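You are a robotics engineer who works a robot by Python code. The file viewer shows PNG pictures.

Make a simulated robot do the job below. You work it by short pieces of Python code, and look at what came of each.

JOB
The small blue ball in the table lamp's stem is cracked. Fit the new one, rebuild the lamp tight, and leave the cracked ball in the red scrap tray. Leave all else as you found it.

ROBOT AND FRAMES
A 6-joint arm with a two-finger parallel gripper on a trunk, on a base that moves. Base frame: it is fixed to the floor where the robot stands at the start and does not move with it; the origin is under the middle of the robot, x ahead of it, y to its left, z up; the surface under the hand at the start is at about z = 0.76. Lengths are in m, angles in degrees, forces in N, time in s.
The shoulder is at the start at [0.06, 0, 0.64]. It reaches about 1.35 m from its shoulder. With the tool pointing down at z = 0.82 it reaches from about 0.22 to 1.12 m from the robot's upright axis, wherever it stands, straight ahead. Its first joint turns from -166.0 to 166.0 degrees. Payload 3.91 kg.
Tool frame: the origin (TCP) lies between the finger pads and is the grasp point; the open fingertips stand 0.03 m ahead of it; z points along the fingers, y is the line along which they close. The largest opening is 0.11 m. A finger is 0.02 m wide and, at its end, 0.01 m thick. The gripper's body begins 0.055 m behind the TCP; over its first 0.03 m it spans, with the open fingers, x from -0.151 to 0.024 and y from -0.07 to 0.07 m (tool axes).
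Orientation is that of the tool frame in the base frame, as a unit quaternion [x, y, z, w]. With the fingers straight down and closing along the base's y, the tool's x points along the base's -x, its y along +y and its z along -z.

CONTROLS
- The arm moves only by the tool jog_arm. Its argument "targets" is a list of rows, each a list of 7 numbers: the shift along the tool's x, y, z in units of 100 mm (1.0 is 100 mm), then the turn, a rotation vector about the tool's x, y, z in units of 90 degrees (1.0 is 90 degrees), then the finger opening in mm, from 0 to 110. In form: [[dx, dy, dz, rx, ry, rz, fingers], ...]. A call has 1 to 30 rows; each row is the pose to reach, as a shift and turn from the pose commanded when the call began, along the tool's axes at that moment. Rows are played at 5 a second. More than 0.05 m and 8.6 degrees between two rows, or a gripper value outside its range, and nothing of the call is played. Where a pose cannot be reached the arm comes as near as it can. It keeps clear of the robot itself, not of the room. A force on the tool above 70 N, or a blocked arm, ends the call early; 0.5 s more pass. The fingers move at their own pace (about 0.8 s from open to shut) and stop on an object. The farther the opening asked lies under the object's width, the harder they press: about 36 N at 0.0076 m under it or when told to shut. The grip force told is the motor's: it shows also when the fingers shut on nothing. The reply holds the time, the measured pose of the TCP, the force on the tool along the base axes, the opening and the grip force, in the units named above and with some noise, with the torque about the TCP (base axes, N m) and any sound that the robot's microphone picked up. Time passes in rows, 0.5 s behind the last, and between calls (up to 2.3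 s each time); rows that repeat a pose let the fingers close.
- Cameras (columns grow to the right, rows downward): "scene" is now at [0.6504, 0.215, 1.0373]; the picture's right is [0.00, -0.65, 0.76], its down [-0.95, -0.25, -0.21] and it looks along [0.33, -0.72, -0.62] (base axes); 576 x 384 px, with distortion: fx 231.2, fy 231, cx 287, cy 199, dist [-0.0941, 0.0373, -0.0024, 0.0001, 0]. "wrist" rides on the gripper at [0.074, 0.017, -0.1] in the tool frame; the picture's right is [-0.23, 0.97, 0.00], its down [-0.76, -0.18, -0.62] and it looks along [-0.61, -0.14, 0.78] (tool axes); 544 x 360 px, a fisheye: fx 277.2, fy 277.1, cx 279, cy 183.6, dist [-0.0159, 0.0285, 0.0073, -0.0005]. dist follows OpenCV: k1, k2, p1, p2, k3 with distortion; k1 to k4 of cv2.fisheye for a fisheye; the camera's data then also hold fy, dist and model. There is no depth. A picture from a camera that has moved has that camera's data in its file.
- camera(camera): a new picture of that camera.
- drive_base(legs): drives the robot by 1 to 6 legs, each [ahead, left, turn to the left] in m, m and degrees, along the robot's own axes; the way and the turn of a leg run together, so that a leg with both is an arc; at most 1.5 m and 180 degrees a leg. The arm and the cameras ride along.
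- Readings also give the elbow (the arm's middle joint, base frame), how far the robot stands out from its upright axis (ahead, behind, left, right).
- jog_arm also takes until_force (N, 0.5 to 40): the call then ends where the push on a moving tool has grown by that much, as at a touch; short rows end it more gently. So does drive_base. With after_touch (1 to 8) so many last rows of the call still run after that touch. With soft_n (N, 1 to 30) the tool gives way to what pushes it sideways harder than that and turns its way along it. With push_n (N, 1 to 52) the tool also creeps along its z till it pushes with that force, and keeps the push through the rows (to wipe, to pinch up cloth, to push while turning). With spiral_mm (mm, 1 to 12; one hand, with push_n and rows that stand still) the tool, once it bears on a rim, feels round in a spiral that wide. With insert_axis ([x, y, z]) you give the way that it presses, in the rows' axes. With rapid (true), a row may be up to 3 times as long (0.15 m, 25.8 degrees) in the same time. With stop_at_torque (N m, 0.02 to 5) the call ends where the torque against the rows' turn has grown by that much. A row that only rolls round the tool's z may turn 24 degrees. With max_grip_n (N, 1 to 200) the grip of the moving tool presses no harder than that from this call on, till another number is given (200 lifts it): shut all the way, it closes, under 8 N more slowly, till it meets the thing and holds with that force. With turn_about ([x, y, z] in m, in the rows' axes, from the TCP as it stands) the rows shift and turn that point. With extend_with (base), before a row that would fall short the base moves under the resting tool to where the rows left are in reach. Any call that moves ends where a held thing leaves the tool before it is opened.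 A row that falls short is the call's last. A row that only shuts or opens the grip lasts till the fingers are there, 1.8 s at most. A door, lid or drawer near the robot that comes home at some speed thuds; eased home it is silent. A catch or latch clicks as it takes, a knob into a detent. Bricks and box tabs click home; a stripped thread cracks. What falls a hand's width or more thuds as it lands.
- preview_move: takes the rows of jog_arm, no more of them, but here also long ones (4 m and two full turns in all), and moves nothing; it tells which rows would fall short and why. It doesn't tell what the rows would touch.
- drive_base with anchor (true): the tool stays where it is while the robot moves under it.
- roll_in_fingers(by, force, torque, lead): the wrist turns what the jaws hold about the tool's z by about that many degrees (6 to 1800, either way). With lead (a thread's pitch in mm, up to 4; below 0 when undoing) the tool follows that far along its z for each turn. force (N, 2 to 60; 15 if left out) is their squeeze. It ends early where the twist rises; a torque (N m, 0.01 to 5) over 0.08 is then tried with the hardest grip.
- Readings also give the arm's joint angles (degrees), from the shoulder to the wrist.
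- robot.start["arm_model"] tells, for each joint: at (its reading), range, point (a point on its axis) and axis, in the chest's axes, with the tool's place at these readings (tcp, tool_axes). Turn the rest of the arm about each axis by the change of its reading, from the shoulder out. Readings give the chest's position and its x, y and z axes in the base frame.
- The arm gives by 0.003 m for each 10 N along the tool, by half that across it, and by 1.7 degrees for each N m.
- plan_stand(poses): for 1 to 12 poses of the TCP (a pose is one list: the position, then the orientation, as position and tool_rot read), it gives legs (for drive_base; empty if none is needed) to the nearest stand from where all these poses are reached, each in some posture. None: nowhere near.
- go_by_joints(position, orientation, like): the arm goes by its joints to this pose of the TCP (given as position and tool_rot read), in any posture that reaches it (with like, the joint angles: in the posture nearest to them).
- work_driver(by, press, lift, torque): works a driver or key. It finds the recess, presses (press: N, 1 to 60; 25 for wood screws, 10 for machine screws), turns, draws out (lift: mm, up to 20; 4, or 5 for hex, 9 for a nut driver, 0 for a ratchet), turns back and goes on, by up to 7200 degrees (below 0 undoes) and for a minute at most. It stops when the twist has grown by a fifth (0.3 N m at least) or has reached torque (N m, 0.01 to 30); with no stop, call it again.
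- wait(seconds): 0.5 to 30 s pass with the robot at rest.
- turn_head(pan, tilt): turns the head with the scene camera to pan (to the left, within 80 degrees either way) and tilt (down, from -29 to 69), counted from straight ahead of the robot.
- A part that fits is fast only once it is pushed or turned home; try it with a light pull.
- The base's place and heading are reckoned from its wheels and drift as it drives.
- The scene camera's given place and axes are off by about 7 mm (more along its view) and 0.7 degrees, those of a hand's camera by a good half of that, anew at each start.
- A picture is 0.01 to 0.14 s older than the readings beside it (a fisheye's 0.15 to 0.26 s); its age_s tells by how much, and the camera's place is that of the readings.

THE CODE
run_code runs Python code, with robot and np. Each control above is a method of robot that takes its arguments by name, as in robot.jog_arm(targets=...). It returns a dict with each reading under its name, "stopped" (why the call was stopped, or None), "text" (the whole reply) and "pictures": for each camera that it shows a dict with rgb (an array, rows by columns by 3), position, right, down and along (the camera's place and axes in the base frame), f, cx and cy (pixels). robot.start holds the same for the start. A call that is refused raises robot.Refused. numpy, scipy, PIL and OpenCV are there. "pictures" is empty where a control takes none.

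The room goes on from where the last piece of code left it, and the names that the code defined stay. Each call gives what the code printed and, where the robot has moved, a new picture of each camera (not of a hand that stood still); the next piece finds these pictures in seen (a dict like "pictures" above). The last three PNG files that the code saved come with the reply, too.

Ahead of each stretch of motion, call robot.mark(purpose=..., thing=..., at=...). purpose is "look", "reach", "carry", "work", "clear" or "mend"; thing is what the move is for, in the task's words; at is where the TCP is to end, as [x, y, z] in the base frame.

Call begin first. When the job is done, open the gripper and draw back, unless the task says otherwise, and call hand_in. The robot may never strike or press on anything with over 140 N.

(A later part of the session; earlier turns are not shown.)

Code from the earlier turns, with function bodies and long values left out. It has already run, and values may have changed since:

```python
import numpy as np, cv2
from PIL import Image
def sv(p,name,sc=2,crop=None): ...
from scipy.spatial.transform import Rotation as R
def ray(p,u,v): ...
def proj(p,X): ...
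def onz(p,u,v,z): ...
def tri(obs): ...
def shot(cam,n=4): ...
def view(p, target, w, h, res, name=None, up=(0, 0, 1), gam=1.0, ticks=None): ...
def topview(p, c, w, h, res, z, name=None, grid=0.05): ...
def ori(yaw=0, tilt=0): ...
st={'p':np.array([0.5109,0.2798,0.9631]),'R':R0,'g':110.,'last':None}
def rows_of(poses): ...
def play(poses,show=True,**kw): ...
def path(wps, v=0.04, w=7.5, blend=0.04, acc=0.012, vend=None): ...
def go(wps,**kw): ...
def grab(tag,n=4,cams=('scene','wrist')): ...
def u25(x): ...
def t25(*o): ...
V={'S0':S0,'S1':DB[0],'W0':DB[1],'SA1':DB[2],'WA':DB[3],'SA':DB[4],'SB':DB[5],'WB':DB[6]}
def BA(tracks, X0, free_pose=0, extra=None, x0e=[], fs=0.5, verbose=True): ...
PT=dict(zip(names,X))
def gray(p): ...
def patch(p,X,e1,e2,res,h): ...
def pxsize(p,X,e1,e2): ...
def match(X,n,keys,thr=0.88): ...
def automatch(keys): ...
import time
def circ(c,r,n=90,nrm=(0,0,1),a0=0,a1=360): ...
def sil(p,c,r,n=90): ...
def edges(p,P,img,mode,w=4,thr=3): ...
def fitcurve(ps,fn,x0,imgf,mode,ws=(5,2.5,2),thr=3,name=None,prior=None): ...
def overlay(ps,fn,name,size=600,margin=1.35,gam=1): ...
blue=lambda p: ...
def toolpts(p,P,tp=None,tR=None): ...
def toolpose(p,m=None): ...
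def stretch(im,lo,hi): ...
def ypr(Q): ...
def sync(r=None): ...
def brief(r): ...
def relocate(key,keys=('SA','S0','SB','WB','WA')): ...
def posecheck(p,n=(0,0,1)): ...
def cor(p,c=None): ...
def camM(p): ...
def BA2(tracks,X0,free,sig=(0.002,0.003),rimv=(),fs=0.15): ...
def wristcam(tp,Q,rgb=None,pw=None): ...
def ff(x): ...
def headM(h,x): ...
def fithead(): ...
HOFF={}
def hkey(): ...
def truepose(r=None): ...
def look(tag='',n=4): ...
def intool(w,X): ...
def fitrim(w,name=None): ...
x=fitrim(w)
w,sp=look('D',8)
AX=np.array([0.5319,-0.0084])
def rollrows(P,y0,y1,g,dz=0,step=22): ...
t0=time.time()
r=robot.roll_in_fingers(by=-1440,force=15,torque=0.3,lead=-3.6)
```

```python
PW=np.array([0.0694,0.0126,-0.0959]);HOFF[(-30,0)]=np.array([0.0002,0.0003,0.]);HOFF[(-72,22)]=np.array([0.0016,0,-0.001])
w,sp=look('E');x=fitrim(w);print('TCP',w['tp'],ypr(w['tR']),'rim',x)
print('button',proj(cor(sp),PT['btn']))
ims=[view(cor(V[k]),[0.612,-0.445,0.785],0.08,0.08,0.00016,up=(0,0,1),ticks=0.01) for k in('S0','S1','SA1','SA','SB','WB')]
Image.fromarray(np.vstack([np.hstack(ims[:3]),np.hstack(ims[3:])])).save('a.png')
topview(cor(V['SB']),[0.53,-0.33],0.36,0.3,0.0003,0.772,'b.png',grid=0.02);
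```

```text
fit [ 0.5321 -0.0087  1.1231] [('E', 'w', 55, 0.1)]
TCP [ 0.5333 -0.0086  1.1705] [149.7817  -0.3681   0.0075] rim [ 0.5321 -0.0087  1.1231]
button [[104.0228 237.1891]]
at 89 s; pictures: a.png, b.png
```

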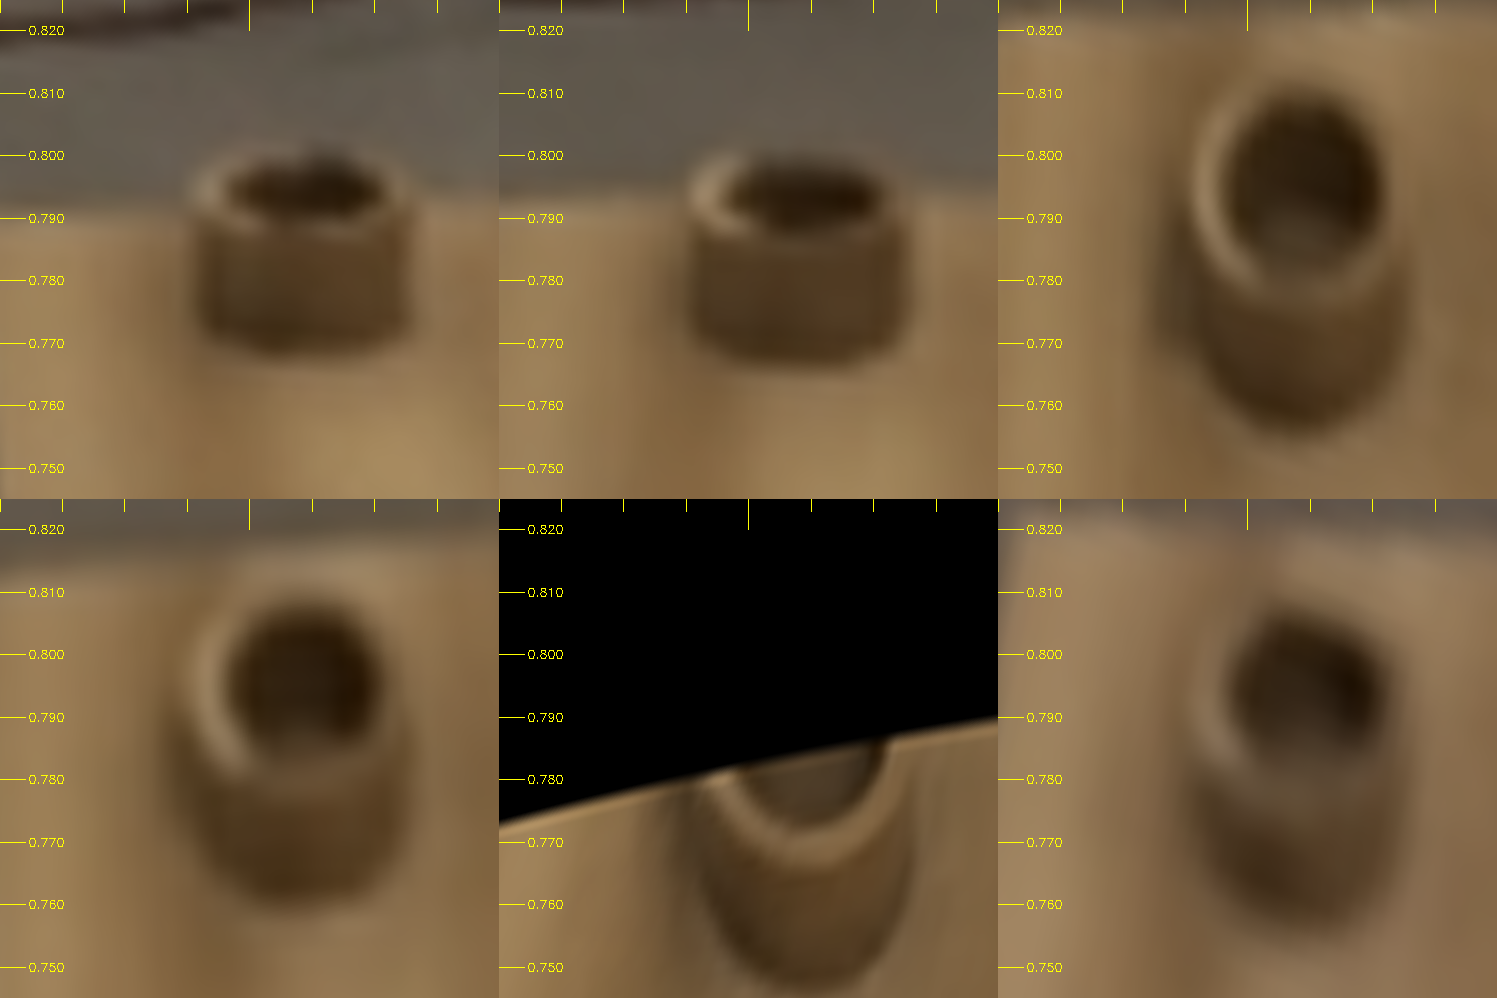

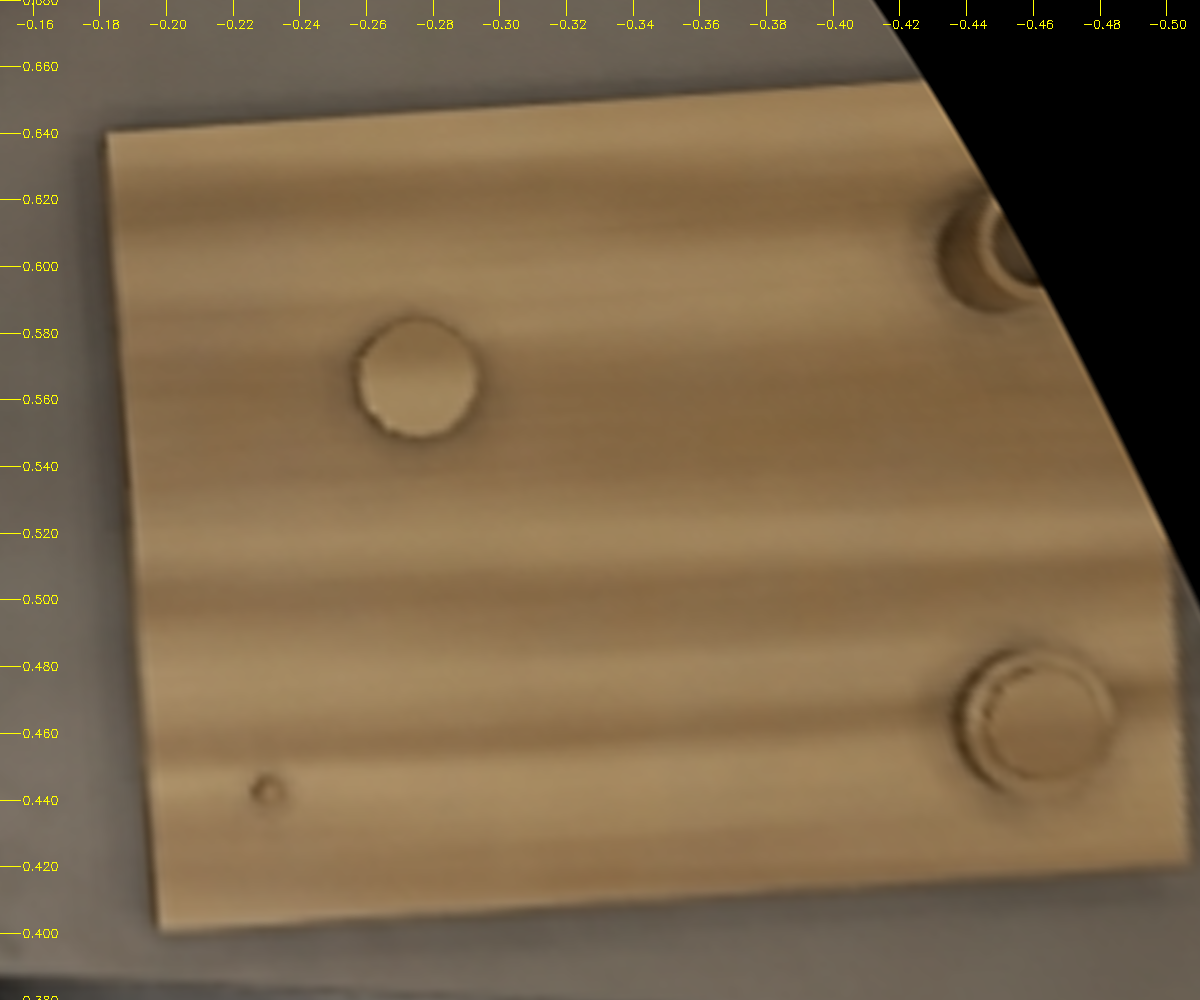

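```python
st['g']=0.
sync()
CUP=np.array([0.6035,-0.449])
robot.mark(purpose="carry",thing="bulb",at=[*CUP,0.86])
p0=st['p'].copy()
r=go([([p0[0],p0[1],1.195],ori(149.8),0),([p0[0],p0[1]-0.005,1.24],ori(145),0),([0.555,-0.16,1.24],ori(115),0),([*CUP,1.02],ori(45),0),([*CUP,0.91],ori(45),0)],blend=0.05,max_grip_n=15)
def sethead(pan,tilt):
    a=robot.camera(camera='wrist')['pictures']['wrist']['rgb'];tp,Q=truepose()
    r=robot.turn_head(pan=pan,tilt=tilt);st['head']=[float(pan),float(tilt)];st['last']=r
    b=robot.camera(camera='wrist')['pictures']['wrist']['rgb'];tp2,Q2=truepose()
    sh=cv2.phaseCorrelate(a[:110,100:450].mean(2),b[:110,100:450].mean(2))[0]
    print('head',r['head pan, tilt'],'pose change in tool mm',Q.inv().apply(tp2-tp)*1000,(Q.inv()*Q2).as_rotvec(degrees=True),'image shift',np.round(sh,2),'read',r['position'],r['stopped'])
    return tp,Q,tp2,Q2
wF,sF=look('F')
hh=sethead(0,15)
w,sp=look('F2');sv(sp,'a.png',2.5)
```

```text
t 94.3 TRUE [ 0.6049 -0.4496  0.911 ] [45.11  0.06  0.16] read [0.6045, -0.4489, 0.9101] F [0.2, 0.3, 0.1] T [0.04, 0.01, -0.01] w 0.0533 gf 13.0 j [39.6, 11.3, 0.0, 93.3, 0.0, 75.4, -84.7] stop: None
head [-0.1, 15.1] pose change in tool mm [-0.3074 -1.437   0.7477] [ 0.1233  0.093  -0.0082] image shift [-0.71 -0.47] read [0.6044, -0.4489, 0.9101] None
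at 96 s; pictures: scene, wrist, a.png
```

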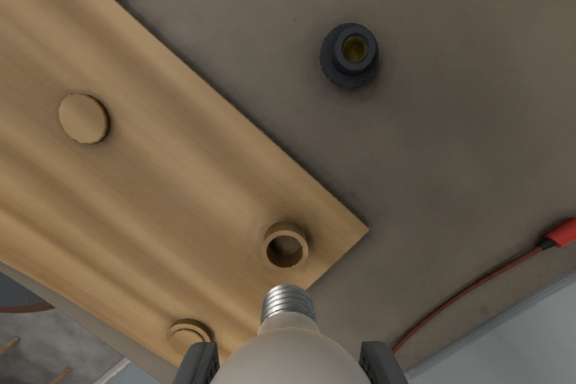

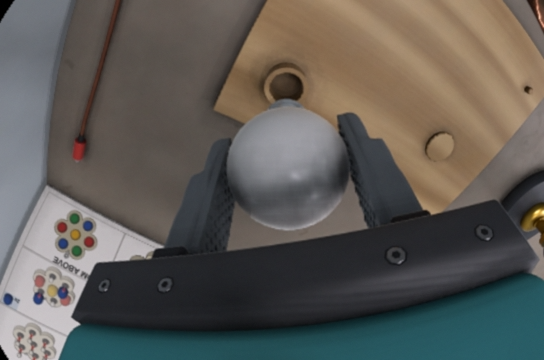

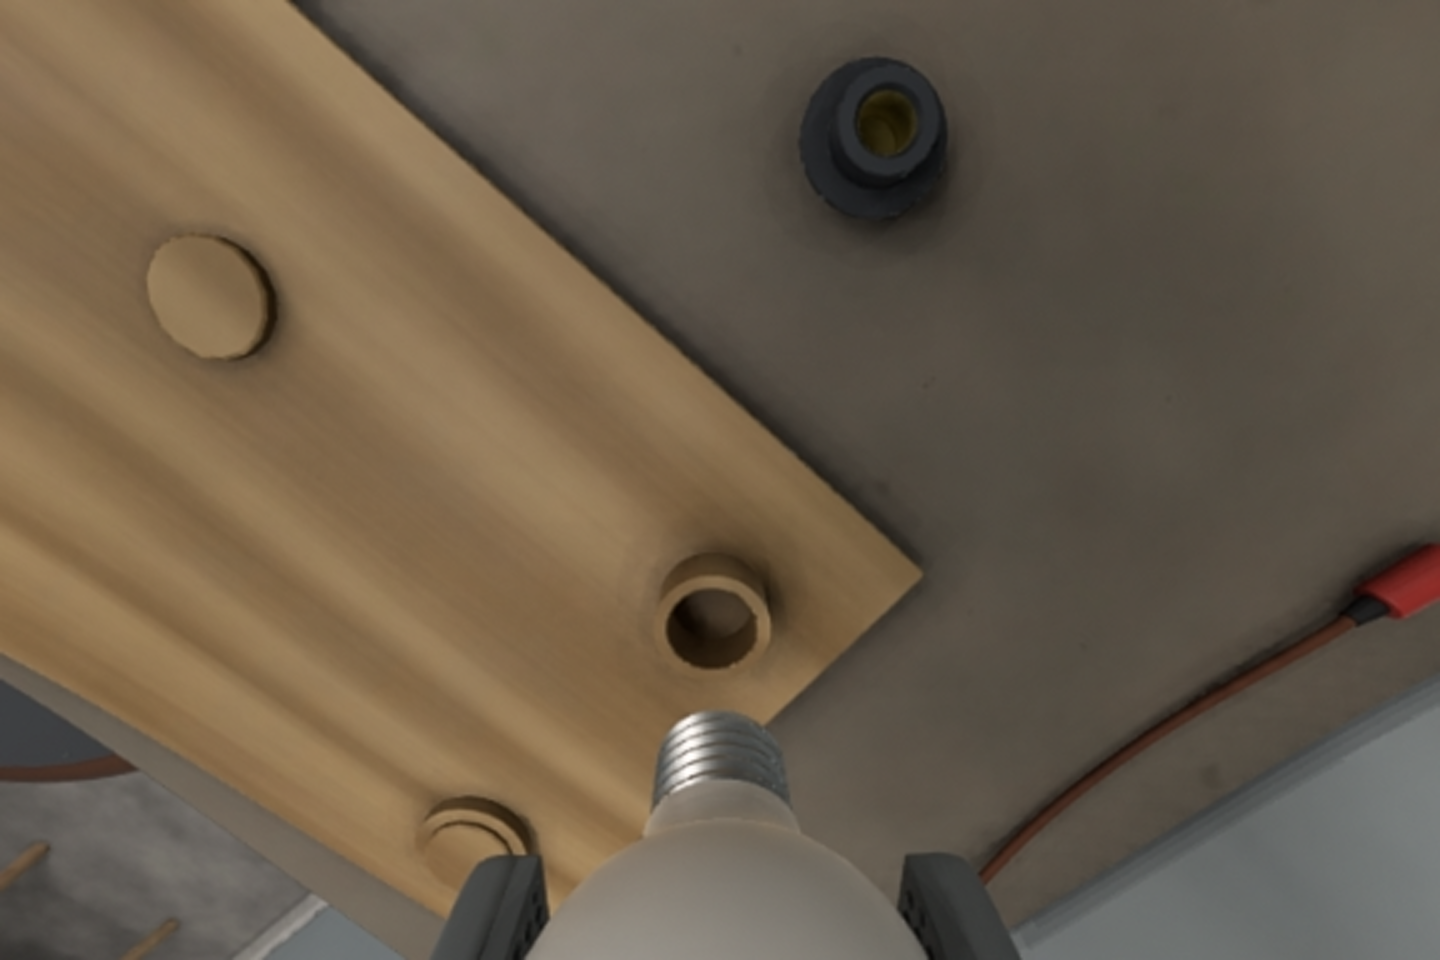

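```python
st['head']=[-0.1,15.1];HOFF[(0,15)]=np.zeros(3)
tp2,Q2=truepose();print(hh[1].inv().apply(tp2-hh[0])*1000,(hh[1].inv()*Q2).as_rotvec(degrees=True))
HOFF[(0,15)]=Q2.inv().apply(hh[0]-tp2)
w,sp=look('F2');cs=cor(sp)
print('scene cam in tool',intool(w,cs['position']))
for (u,v) in((542,857),(906,855)):
    o,d=ray(cs,u25(u),u25(v));o=intool(w,o);d=w['tR'].inv().apply(d);print('tip corner at z=.03',o+d*(0.03-o[2])/d[2])
cup=fitcurve([w,sp],lambda c,x:circ(x[:3],x[3]),[*CUP,0.793,0.014],gray,'up',ws=(5,3,2),thr=3,name='a.png')
for p in(w,sp): fitcurve([p],lambda c,x:circ([*x,cup[2]],cup[3]),cup[:2],gray,'up',ws=(2,2),thr=3)
def toolview(p,c,wd,h,res,name=None,gam=1,ticks=0.005):
    # picture on the tool's y-z plane (x=c[0]), seen from this camera; y to the right, z down
    W_=int(wd/res);H_=int(h/res);uu,vv=np.meshgrid((np.arange(W_)-W_/2)*res,(np.arange(H_)-H_/2)*res)
    P=np.stack([np.full_like(uu,c[0]),c[1]+uu,c[2]+vv],-1).reshape(-1,3)
    q=proj(cor(p),p['tR'].apply(P)+p['tp']).reshape(H_,W_,2).astype(np.float32)
    im=cv2.remap(p['rgb'],q[...,0],q[...,1],cv2.INTER_CUBIC);im=(255*(im/255.)**gam).astype(np.uint8)
    for z in np.arange(np.ceil((c[2]-h/2)/ticks)*ticks,c[2]+h/2,ticks):
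        y=int(H_/2+(z-c[2])/res);cv2.line(im,(0,y),(15,y),(255,255,0),1);cv2.putText(im,'%.0f'%(z*1000),(18,y+4),0,0.4,(255,255,0),1)
    x=int(W_/2-c[1]/res)
    for y in range(0,H_,12): cv2.line(im,(x,y),(x,y+3),(255,0,0),1)
    if name: Image.fromarray(im).save(name)
    return im
Image.fromarray(np.hstack([toolview(p,[0,0,0.08],0.08,0.14,0.00015) for p in(w,sp)])).save('b.png')
```

```text
[-0.5366 -1.2081  0.8979] [ 0.0233 -0.007  -0.0083]
scene cam in tool [-0.0831  0.0018 -0.0387]
tip corner at z=.03 [-0.0068  0.0281  0.03  ]
tip corner at z=.03 [-0.0069 -0.0286  0.03  ]
fit [ 0.6036 -0.4477  0.7937  0.0136] [('F2', 'w', 85, 0.16), ('F2', 's', 90, 0.1)]
fit [ 0.6036 -0.4476] [('F2', 'w', 85, 0.19)]
fit [ 0.6036 -0.4477] [('F2', 's', 90, 0.09)]
at 96 s; pictures: a.png, b.png
```

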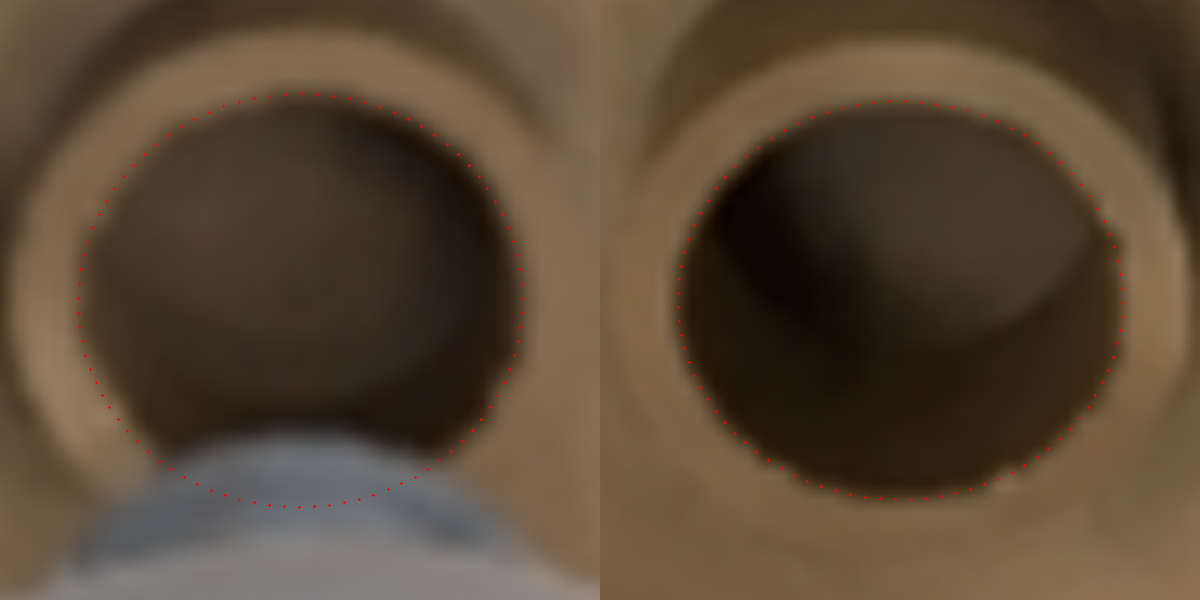

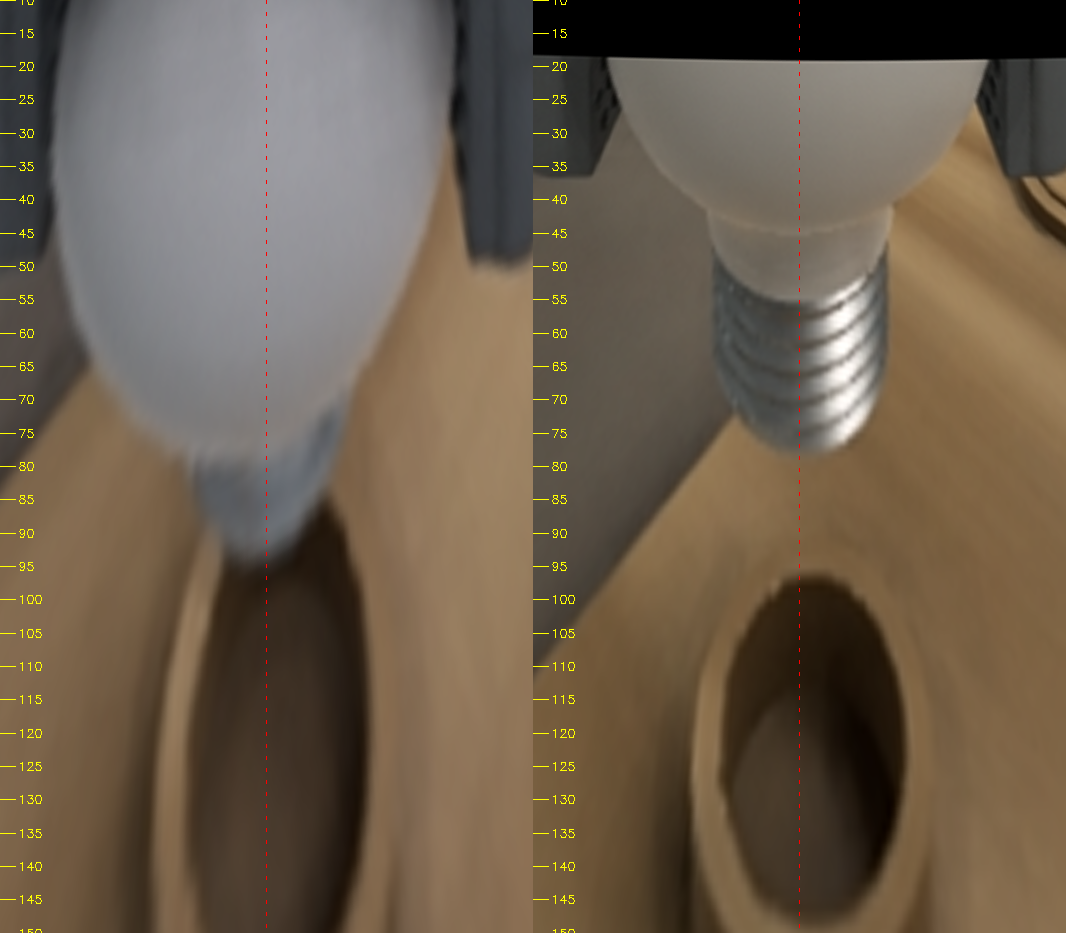

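```python
CUP=cup[:2].copy();sync()
r=go([([*CUP,0.866],ori(45),0)],v=0.02,acc=0.008)
sync()
def line(p1,Q=None,g=None,step=0.004):
    p0=st['p'];p1=np.array(p1,float);n=max(1,int(np.ceil(np.linalg.norm(p1-p0)/step)));Q=st['R'] if Q is None else Q
    return [(p0+(p1-p0)*(i+1)/n,Q,st['g'] if g is None else g) for i in range(n)]
if np.linalg.norm(st['p'][:2]-CUP)<0.0015:
    r=play([(np.array([*CUP,0.863]),ori(45),0)]+[(np.array([*CUP,z]),ori(45),0) for z in np.arange(0.859,0.829,-0.003)],until_force=3)
```

```text
t 97.1 TRUE [ 0.6036 -0.4465  0.8654] [45.12  0.06 -0.29] read [0.6035, -0.4457, 0.8646] F [0.3, 0.2, -0.6] T [0.01, -0.03, 0.0] w 0.0533 gf 13.4 j [39.5, 11.8, 0.0, 97.5, -0.1, 70.2, -84.5] stop: None
t 99.7 TRUE [ 0.6033 -0.4478  0.8396] [45.11  0.06 -0.25] read [0.6029, -0.4477, 0.8389] F [0.0, 0.1, -0.1] T [-0.03, -0.01, -0.02] w 0.0533 gf 13.4 j [39.5, 12.6, 0.0, 99.3, -0.1, 67.7, -84.6] stop: stopped in row 11: the force on the tool changed by as much as was asked; the commanded pose now lies on the row's line, as far along as the tool got
   >> stopped in row 11: the force on the tool changed by as much as was asked; the commanded pose now lies on the row's line, as far along as the tool got
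at 100 s; pictures: scene, wrist
```

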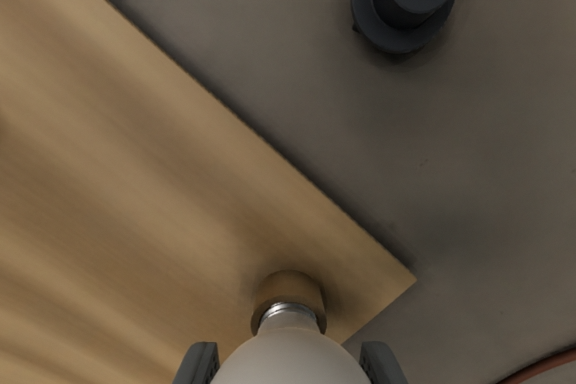

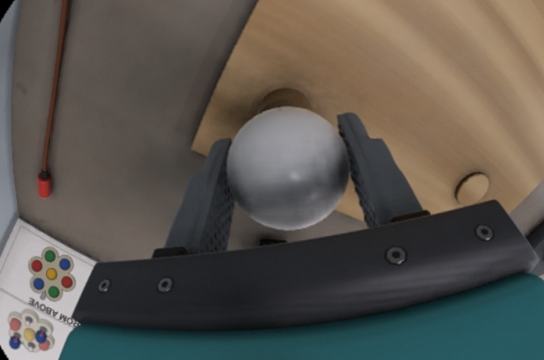

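```python
PARK={'bulb':(st['p'].copy(),45)}
robot.mark(purpose="clear",thing="bulb",at=[*CUP,0.92])
p0=st['p'].copy();Q0=st['R']
r=play([(p0,Q0,66),(p0,Q0,68),(p0,Q0,68)],show=False);
robot.mark(purpose="reach",thing="socket with shade",at=[*AX,1.135])
r=go([([*CUP,0.93],ori(45),68),([0.585,-0.33,1.12],ori(5),62),([0.55,-0.15,1.215],ori(-50),56),([*AX,1.205],ori(-85),54),([*AX,1.165],ori(-90),54)],blend=0.05)
w,sp=look('G',6);x=fitrim(w)
ims=[stretch(view(cor(p),[*AX,1.10],0.08,0.08,0.0001,up=(0,0,0.98)),50,220) for p in(w,sp)]
Image.fromarray(np.hstack(ims)).save('a.png')
```

```text
t 107.4 TRUE [ 0.5344 -0.0128  1.1676] [-90.24   0.5   -0.33] read [0.5347, -0.0113, 1.1683] F [-0.1, 0.0, 0.5] T [-0.01, -0.03, -0.01] w 0.0544 gf 0.0 j [1.7, -10.0, 0.0, 89.8, 0.5, 100.3, 88.6] stop: None
fit [ 0.5312 -0.0095  1.1227] [('G', 'w', 67, 0.21)]
at 107 s; pictures: scene, wrist, a.png
```

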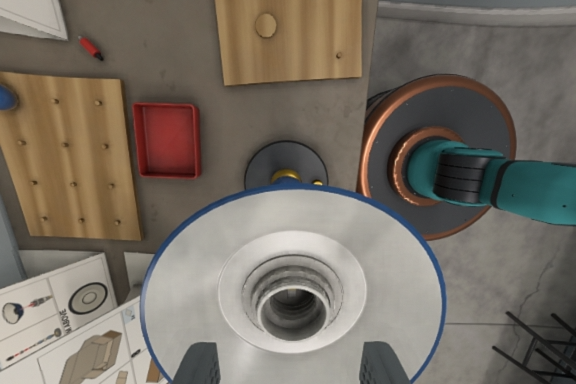

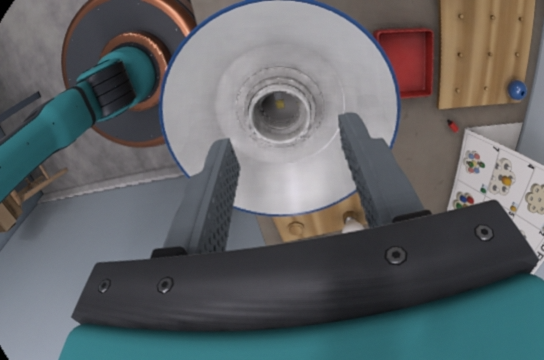

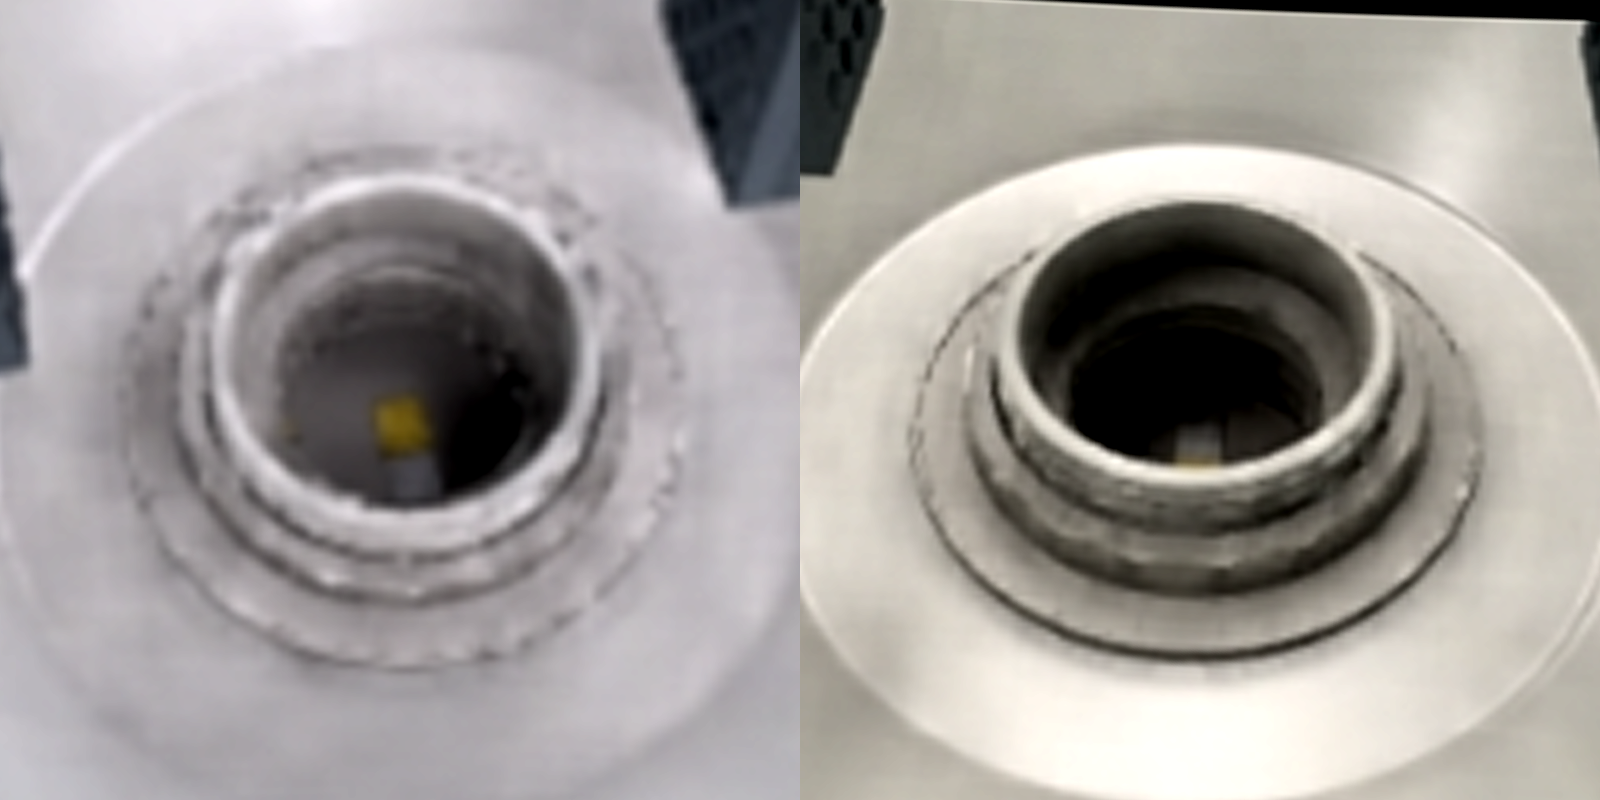

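```python
sock=fitcurve([w,sp],lambda c,x:circ(x[:3],x[3]),[0.5312,-0.0095,1.111,0.0165],gray,'up',ws=(5,3,2),thr=3,name='a.png')
neg=lambda p:-gray(p)
fl=fitcurve([w,sp],lambda c,x:circ(x[:3],x[3]),[0.5312,-0.0095,1.097,0.0275],neg,'ridge',ws=(4,3,2.5),thr=4)
rim2=fitcurve([w,sp],lambda c,x:circ(x[:3],x[3]),[0.5312,-0.0095,1.1227,0.0695],blue,'ridge',ws=(5,3,2.5),thr=8)
# unrolled view of the near side at given radii
def unroll(p,c,r,z0,z1,res=0.00005,span=75):
    cc=cor(p);d=cc['position'][:2]-c[:2];a0=np.arctan2(d[1],d[0])
    aa,zz=np.meshgrid(a0+np.radians(np.linspace(-span,span,500)),np.arange(z1,z0,-res))
    P=np.stack([c[0]+r*np.cos(aa),c[1]+r*np.sin(aa),zz],-1);q=proj(cc,P.reshape(-1,3)).reshape(*aa.shape,2).astype(np.float32)
    im=stretch(cv2.remap(p['rgb'],q[...,0],q[...,1],cv2.INTER_CUBIC),50,210)
    for z in np.arange(np.ceil(z0/0.002)*0.002,z1,0.002):
        y=int((z1-z)/res);cv2.line(im,(235,y),(250,y),(255,0,0),1);cv2.putText(im,'%.3f'%z,(255,y+4),0,0.4,(255,0,0),1)
    return im
Image.fromarray(np.hstack([unroll(sp,sock,r_,1.088,1.12) for r_ in(0.019,0.022,0.0275)])).save('b.png')
```

```text
fit [ 0.5315 -0.0091  1.112   0.0165] [('G', 'w', 90, 0.2), ('G', 's', 90, 0.19)]
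fit [ 0.5315 -0.009   1.0992  0.028 ] [('G', 'w', 52, 0.22), ('G', 's', 65, 0.2)]
fit [ 0.5314 -0.0093  1.1239  0.0691] [('G', 'w', 59, 0.19), ('G', 's', 54, 0.14)]
at 107 s; pictures: a.png, b.png
```

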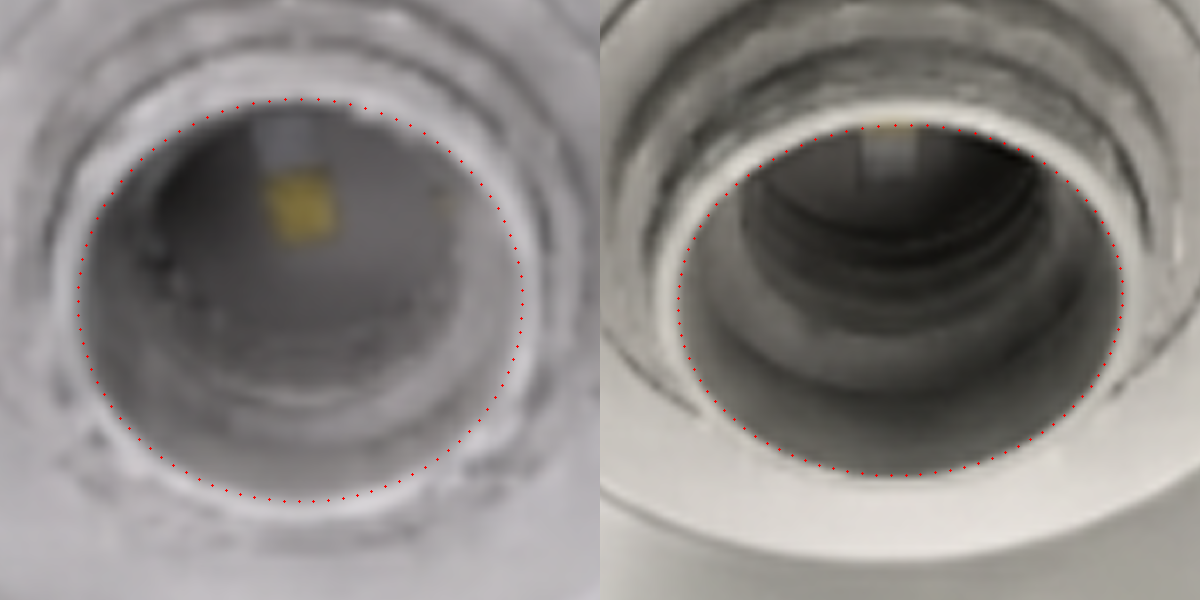

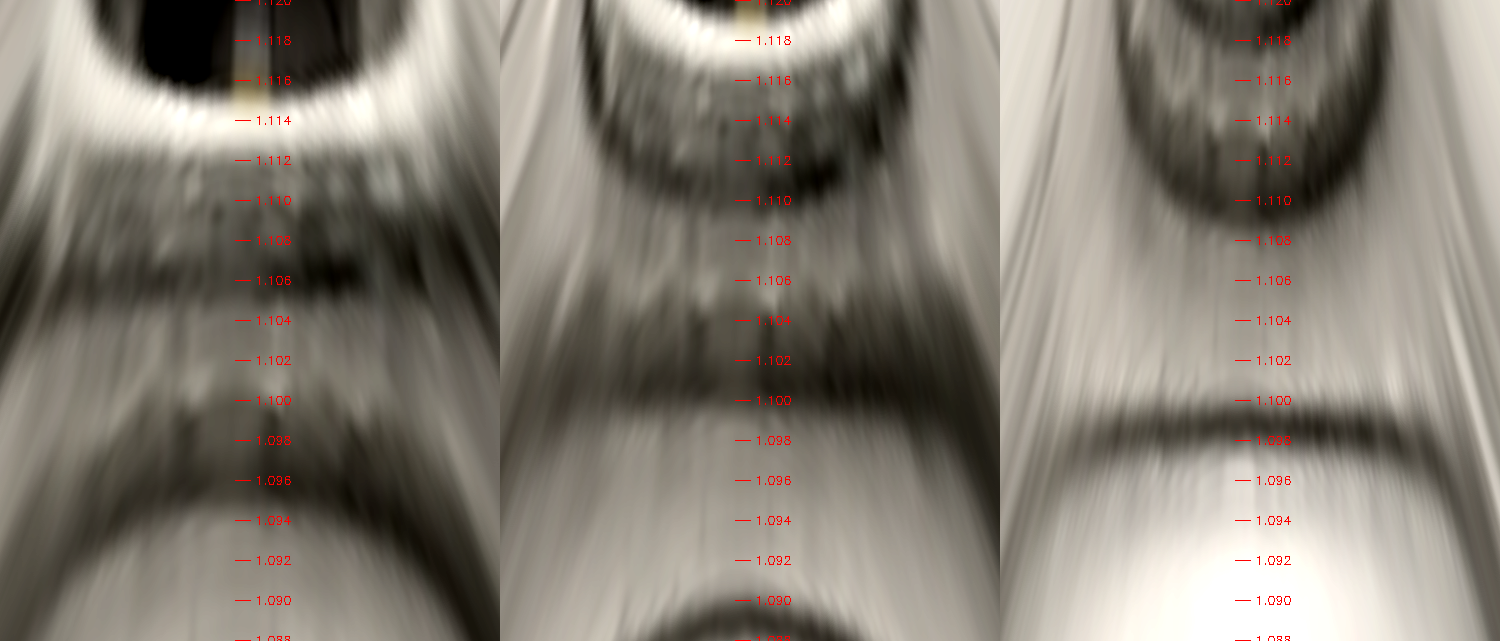

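```python
ims=[]
for p in(w,sp):
    row=[]
    for sg in(-1,1):
        P=np.array([[-.01,sg*0.0282,.03]]);cc=proj(cor(p),toolpts(p,P))[0];sc=12
        M=np.array([[sc,0,300-sc*cc[0]],[0,sc,300-sc*cc[1]]]);im=cv2.warpAffine(p['rgb'],M,(600,600),flags=cv2.INTER_CUBIC)
        im=(255*(im/255.)**0.6).astype(np.uint8);cv2.circle(im,(300,300),3,(255,0,0),-1);row.append(im);print(cc)
    ims.append(np.hstack(row))
Image.fromarray(np.vstack(ims)).save('a.png')
```

```text
[240.2118 166.8428]
[341.4012 146.7773]
[362.0291 335.6492]
[215.4123 336.2187]
at 107 s; pictures: a.png
```

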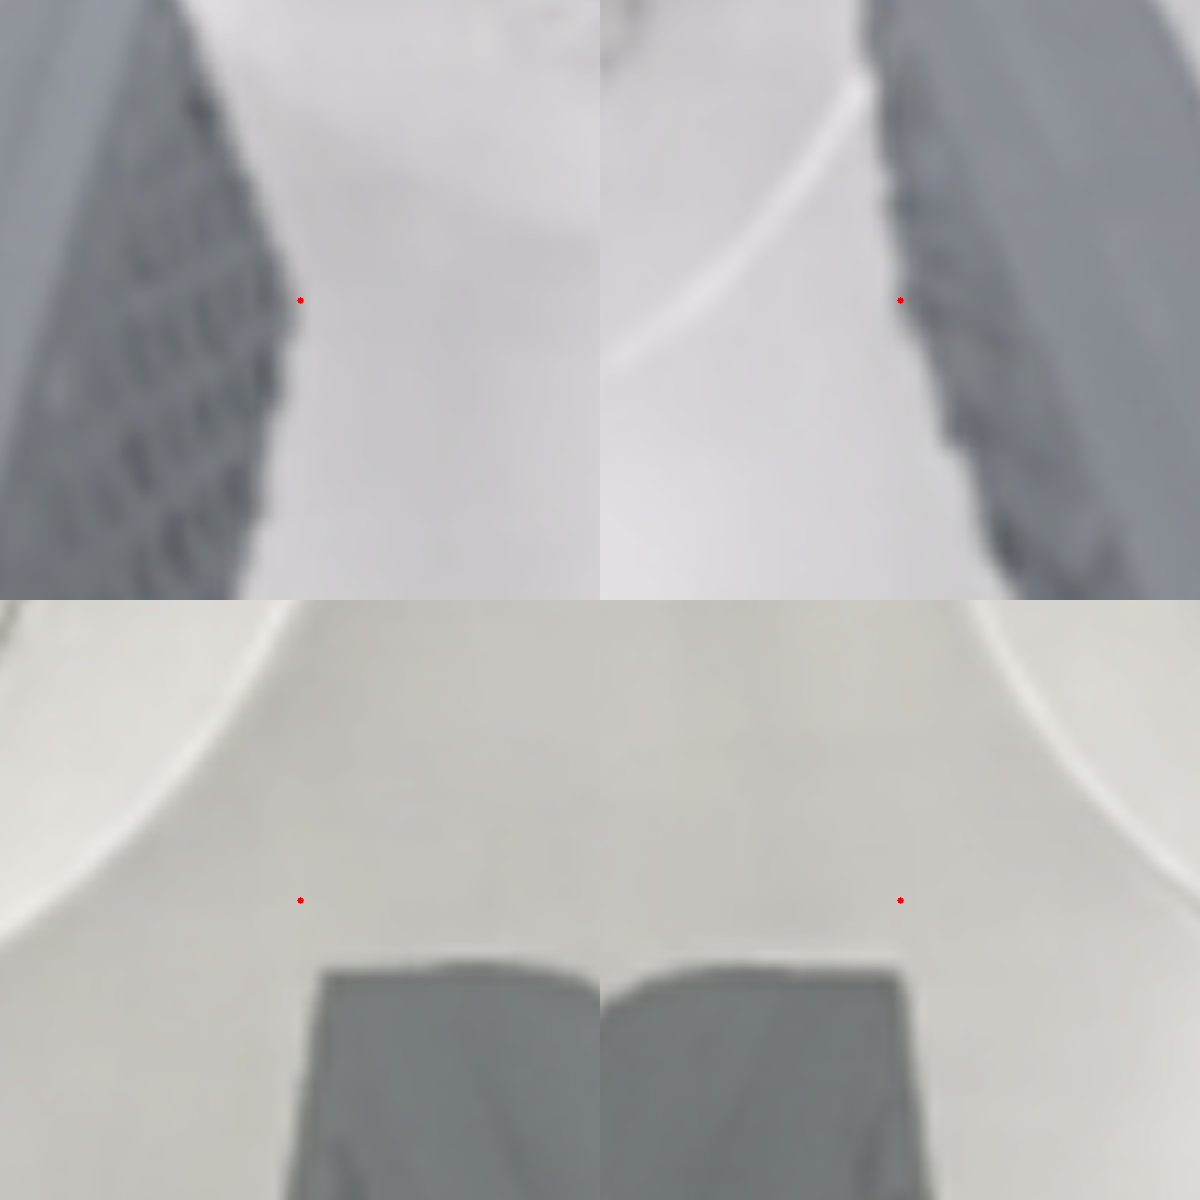

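```python
for a,b in(((240.0,166.4),(363.7,341.6)),((341.65,147.2),(215.5,342.1))):
    Xf,e=tri([(w,*a),(cor(sp),*b)]);print(intool(w,Xf),e)
print(w['tp'],ypr(w['tR']))
```

```text
[-0.0088 -0.0281  0.0284] [0.0004, 0.0004]
[-0.0091  0.0279  0.0281] [0.0002, 0.0002]
[ 0.5344 -0.0128  1.1676] [-90.2433   0.4975  -0.3276]
at 107 s; pictures: none, as the robot has not moved
```

```python
TIP=0.0283
AX=np.array([0.5316,-0.0089])
def sync(r=None,k=0.6):
    tp,Q=truepose(r);st['p']=tp
    d=(Q*st['R'].inv())
    st['R']=Q if d.magnitude()>np.radians(1.2) else R.from_rotvec(d.as_rotvec()*k)*st['R']
    if r: st['last']=r
sync(k=1)
P=np.array([*AX,1.1059+TIP])
r=go([([*AX,1.15],ori(-90),50),(P,ori(-90),48)],v=0.012,acc=0.006)
w,sp=look('H');x=fitrim(w);print('rim in tool',intool(w,x)*1000)
sock=fitcurve([w,sp],lambda c,x:circ(x[:3],0.0165),[*AX,1.112],gray,'up',ws=(4,3,2),thr=3,name='a.png');print(intool(w,sock)*1000)
```

```text
t 108.9 TRUE [ 0.5307 -0.0074  1.1343] [-90.19  -0.01  -0.05] read [0.531, -0.0068, 1.1334] F [-0.6, 0.7, -0.4] T [0.0, 0.01, 0.0] w 0.0482 gf 0.0 j [0.9, -11.2, 0.0, 94.5, 0.0, 96.6, 89.3] stop: None
fit [ 0.5317 -0.008   1.1207] [('H', 'w', 59, 0.11)]
rim in tool [-0.6001  0.9781 13.5881]
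fit [ 0.5316 -0.0094  1.1118] [('H', 'w', 49, 0.61), ('H', 's', 54, 0.1)]
[-2.0064  0.9176 22.4101]
at 109 s; pictures: scene, wrist, a.png
```

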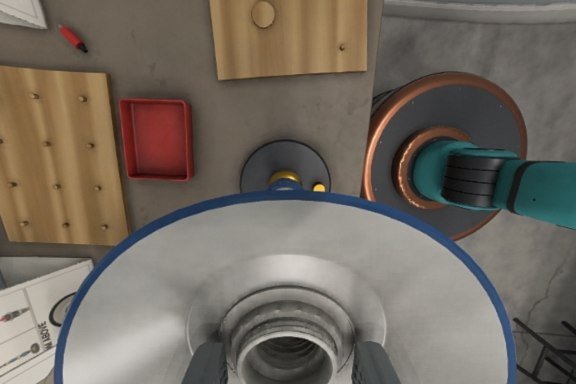

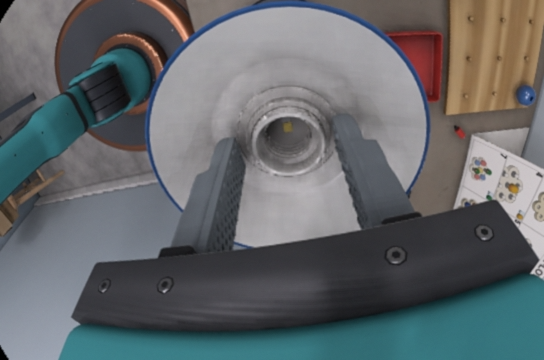

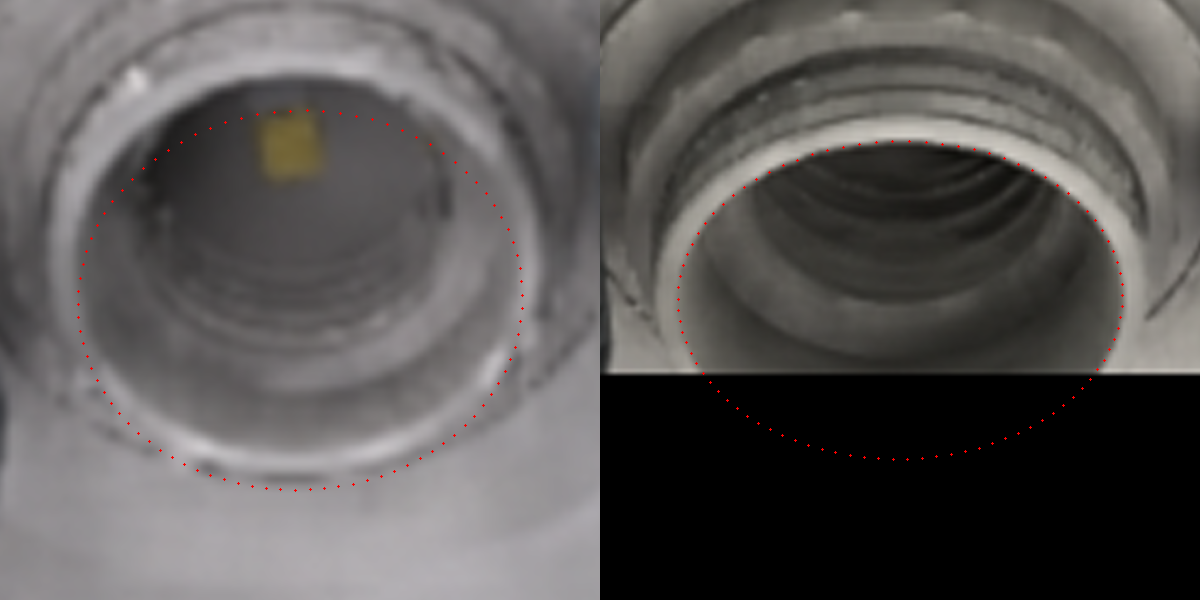

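```python
old=w['rgb'].astype(float)
w,sp=look('H');print(np.abs(old-w['rgb']).mean(),w['tp'],ypr(w['tR']))
x=fitrim(w);print('rim in tool',intool(w,x)*1000)
xs=fitcurve([sp],lambda c,x:circ(x[:3],0.0695),x,blue,'ridge',ws=(8,5,4),thr=8);print('rim in tool',intool(w,xs)*1000)
for p in (w,sp):
    a=fitcurve([p],lambda c,x:circ([*x,1.112],0.0165),AX,gray,'up',ws=(7,4,2),thr=3)
sock=fitcurve([w,sp],lambda c,x:circ(x[:3],0.0165),[0.5316,-0.0082,1.1105],gray,'up',ws=(4,3,2),thr=3,name='a.png');print(intool(w,sock)*1000)
```

```text
2.1236179193899782 [ 0.5307 -0.0074  1.1343] [-90.1879  -0.0079  -0.0452]
fit [ 0.5317 -0.008   1.1207] [('H', 'w', 59, 0.1)]
rim in tool [-0.6015  0.9794 13.5783]
fit [ 0.531  -0.0088  1.1228] [('H', 's', 17, 0.22)]
rim in tool [-1.4806  0.2596 11.4126]
fit [ 0.5319 -0.0065] [('H', 'w', 90, 0.56)]
fit [ 0.5316 -0.0095] [('H', 's', 54, 0.1)]
fit [ 0.5318 -0.0073  1.1098] [('H', 'w', 90, 0.2), ('H', 's', 56, 0.35)]
[ 0.067   1.1459 24.4448]
at 109 s; pictures: a.png
```

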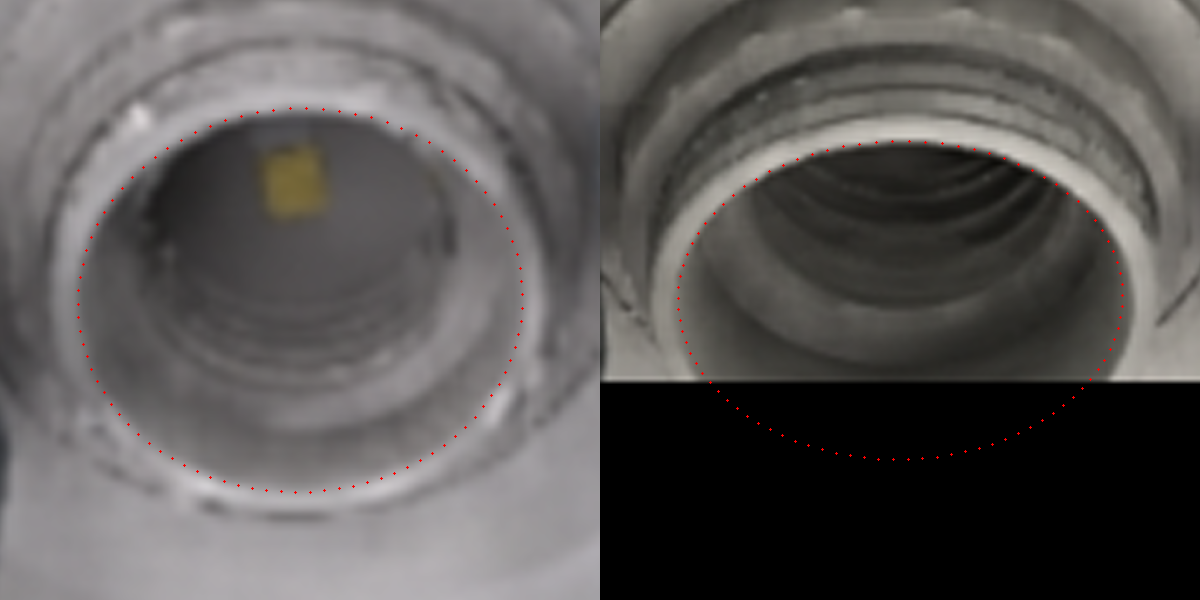

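```python
_look=look
def look(tag='',n=4,settle=True):
    if settle:
        st['last']=robot.wait(seconds=0.5)
    return _look(tag,n)
w,sp=look('H');brief(st['last'])
x=fitrim(w);print('rim in tool',intool(w,x)*1000)
for p in (w,sp):
    a=fitcurve([p],lambda c,x:circ([*x,1.112],0.0165),AX,gray,'up',ws=(7,4,2),thr=3)
sock=fitcurve([w,sp],lambda c,x:circ(x[:3],x[3]),[0.5316,-0.0085,1.111,0.0165],gray,'up',ws=(4,3,2),thr=3,name='a.png');print(intool(w,sock[:3])*1000)
```

```text
t 109.4 TRUE [ 0.5307 -0.0074  1.1344] [-90.19  -0.01  -0.03] read [0.531, -0.0068, 1.1335] F [-0.2, 0.2, -0.3] T [-0.01, -0.01, -0.03] w 0.0482 gf 0.0 j [0.9, -11.2, 0.0, 94.5, 0.0, 96.6, 89.4] stop: None
   >> mean force: [-0.08, -0.02, -0.03]
fit [ 0.5322 -0.0083  1.1232] [('H', 'w', 59, 0.1)]
rim in tool [-0.973   1.4436 11.1787]
fit [ 0.5323 -0.0079] [('H', 'w', 90, 0.2)]
fit [ 0.5316 -0.0094] [('H', 's', 54, 0.1)]
fit [ 0.5319 -0.0084  1.111   0.0165] [('H', 'w', 90, 0.2), ('H', 's', 54, 0.42)]
[-1.0404  1.232  23.3047]
at 109 s; pictures: scene, wrist, a.png
```

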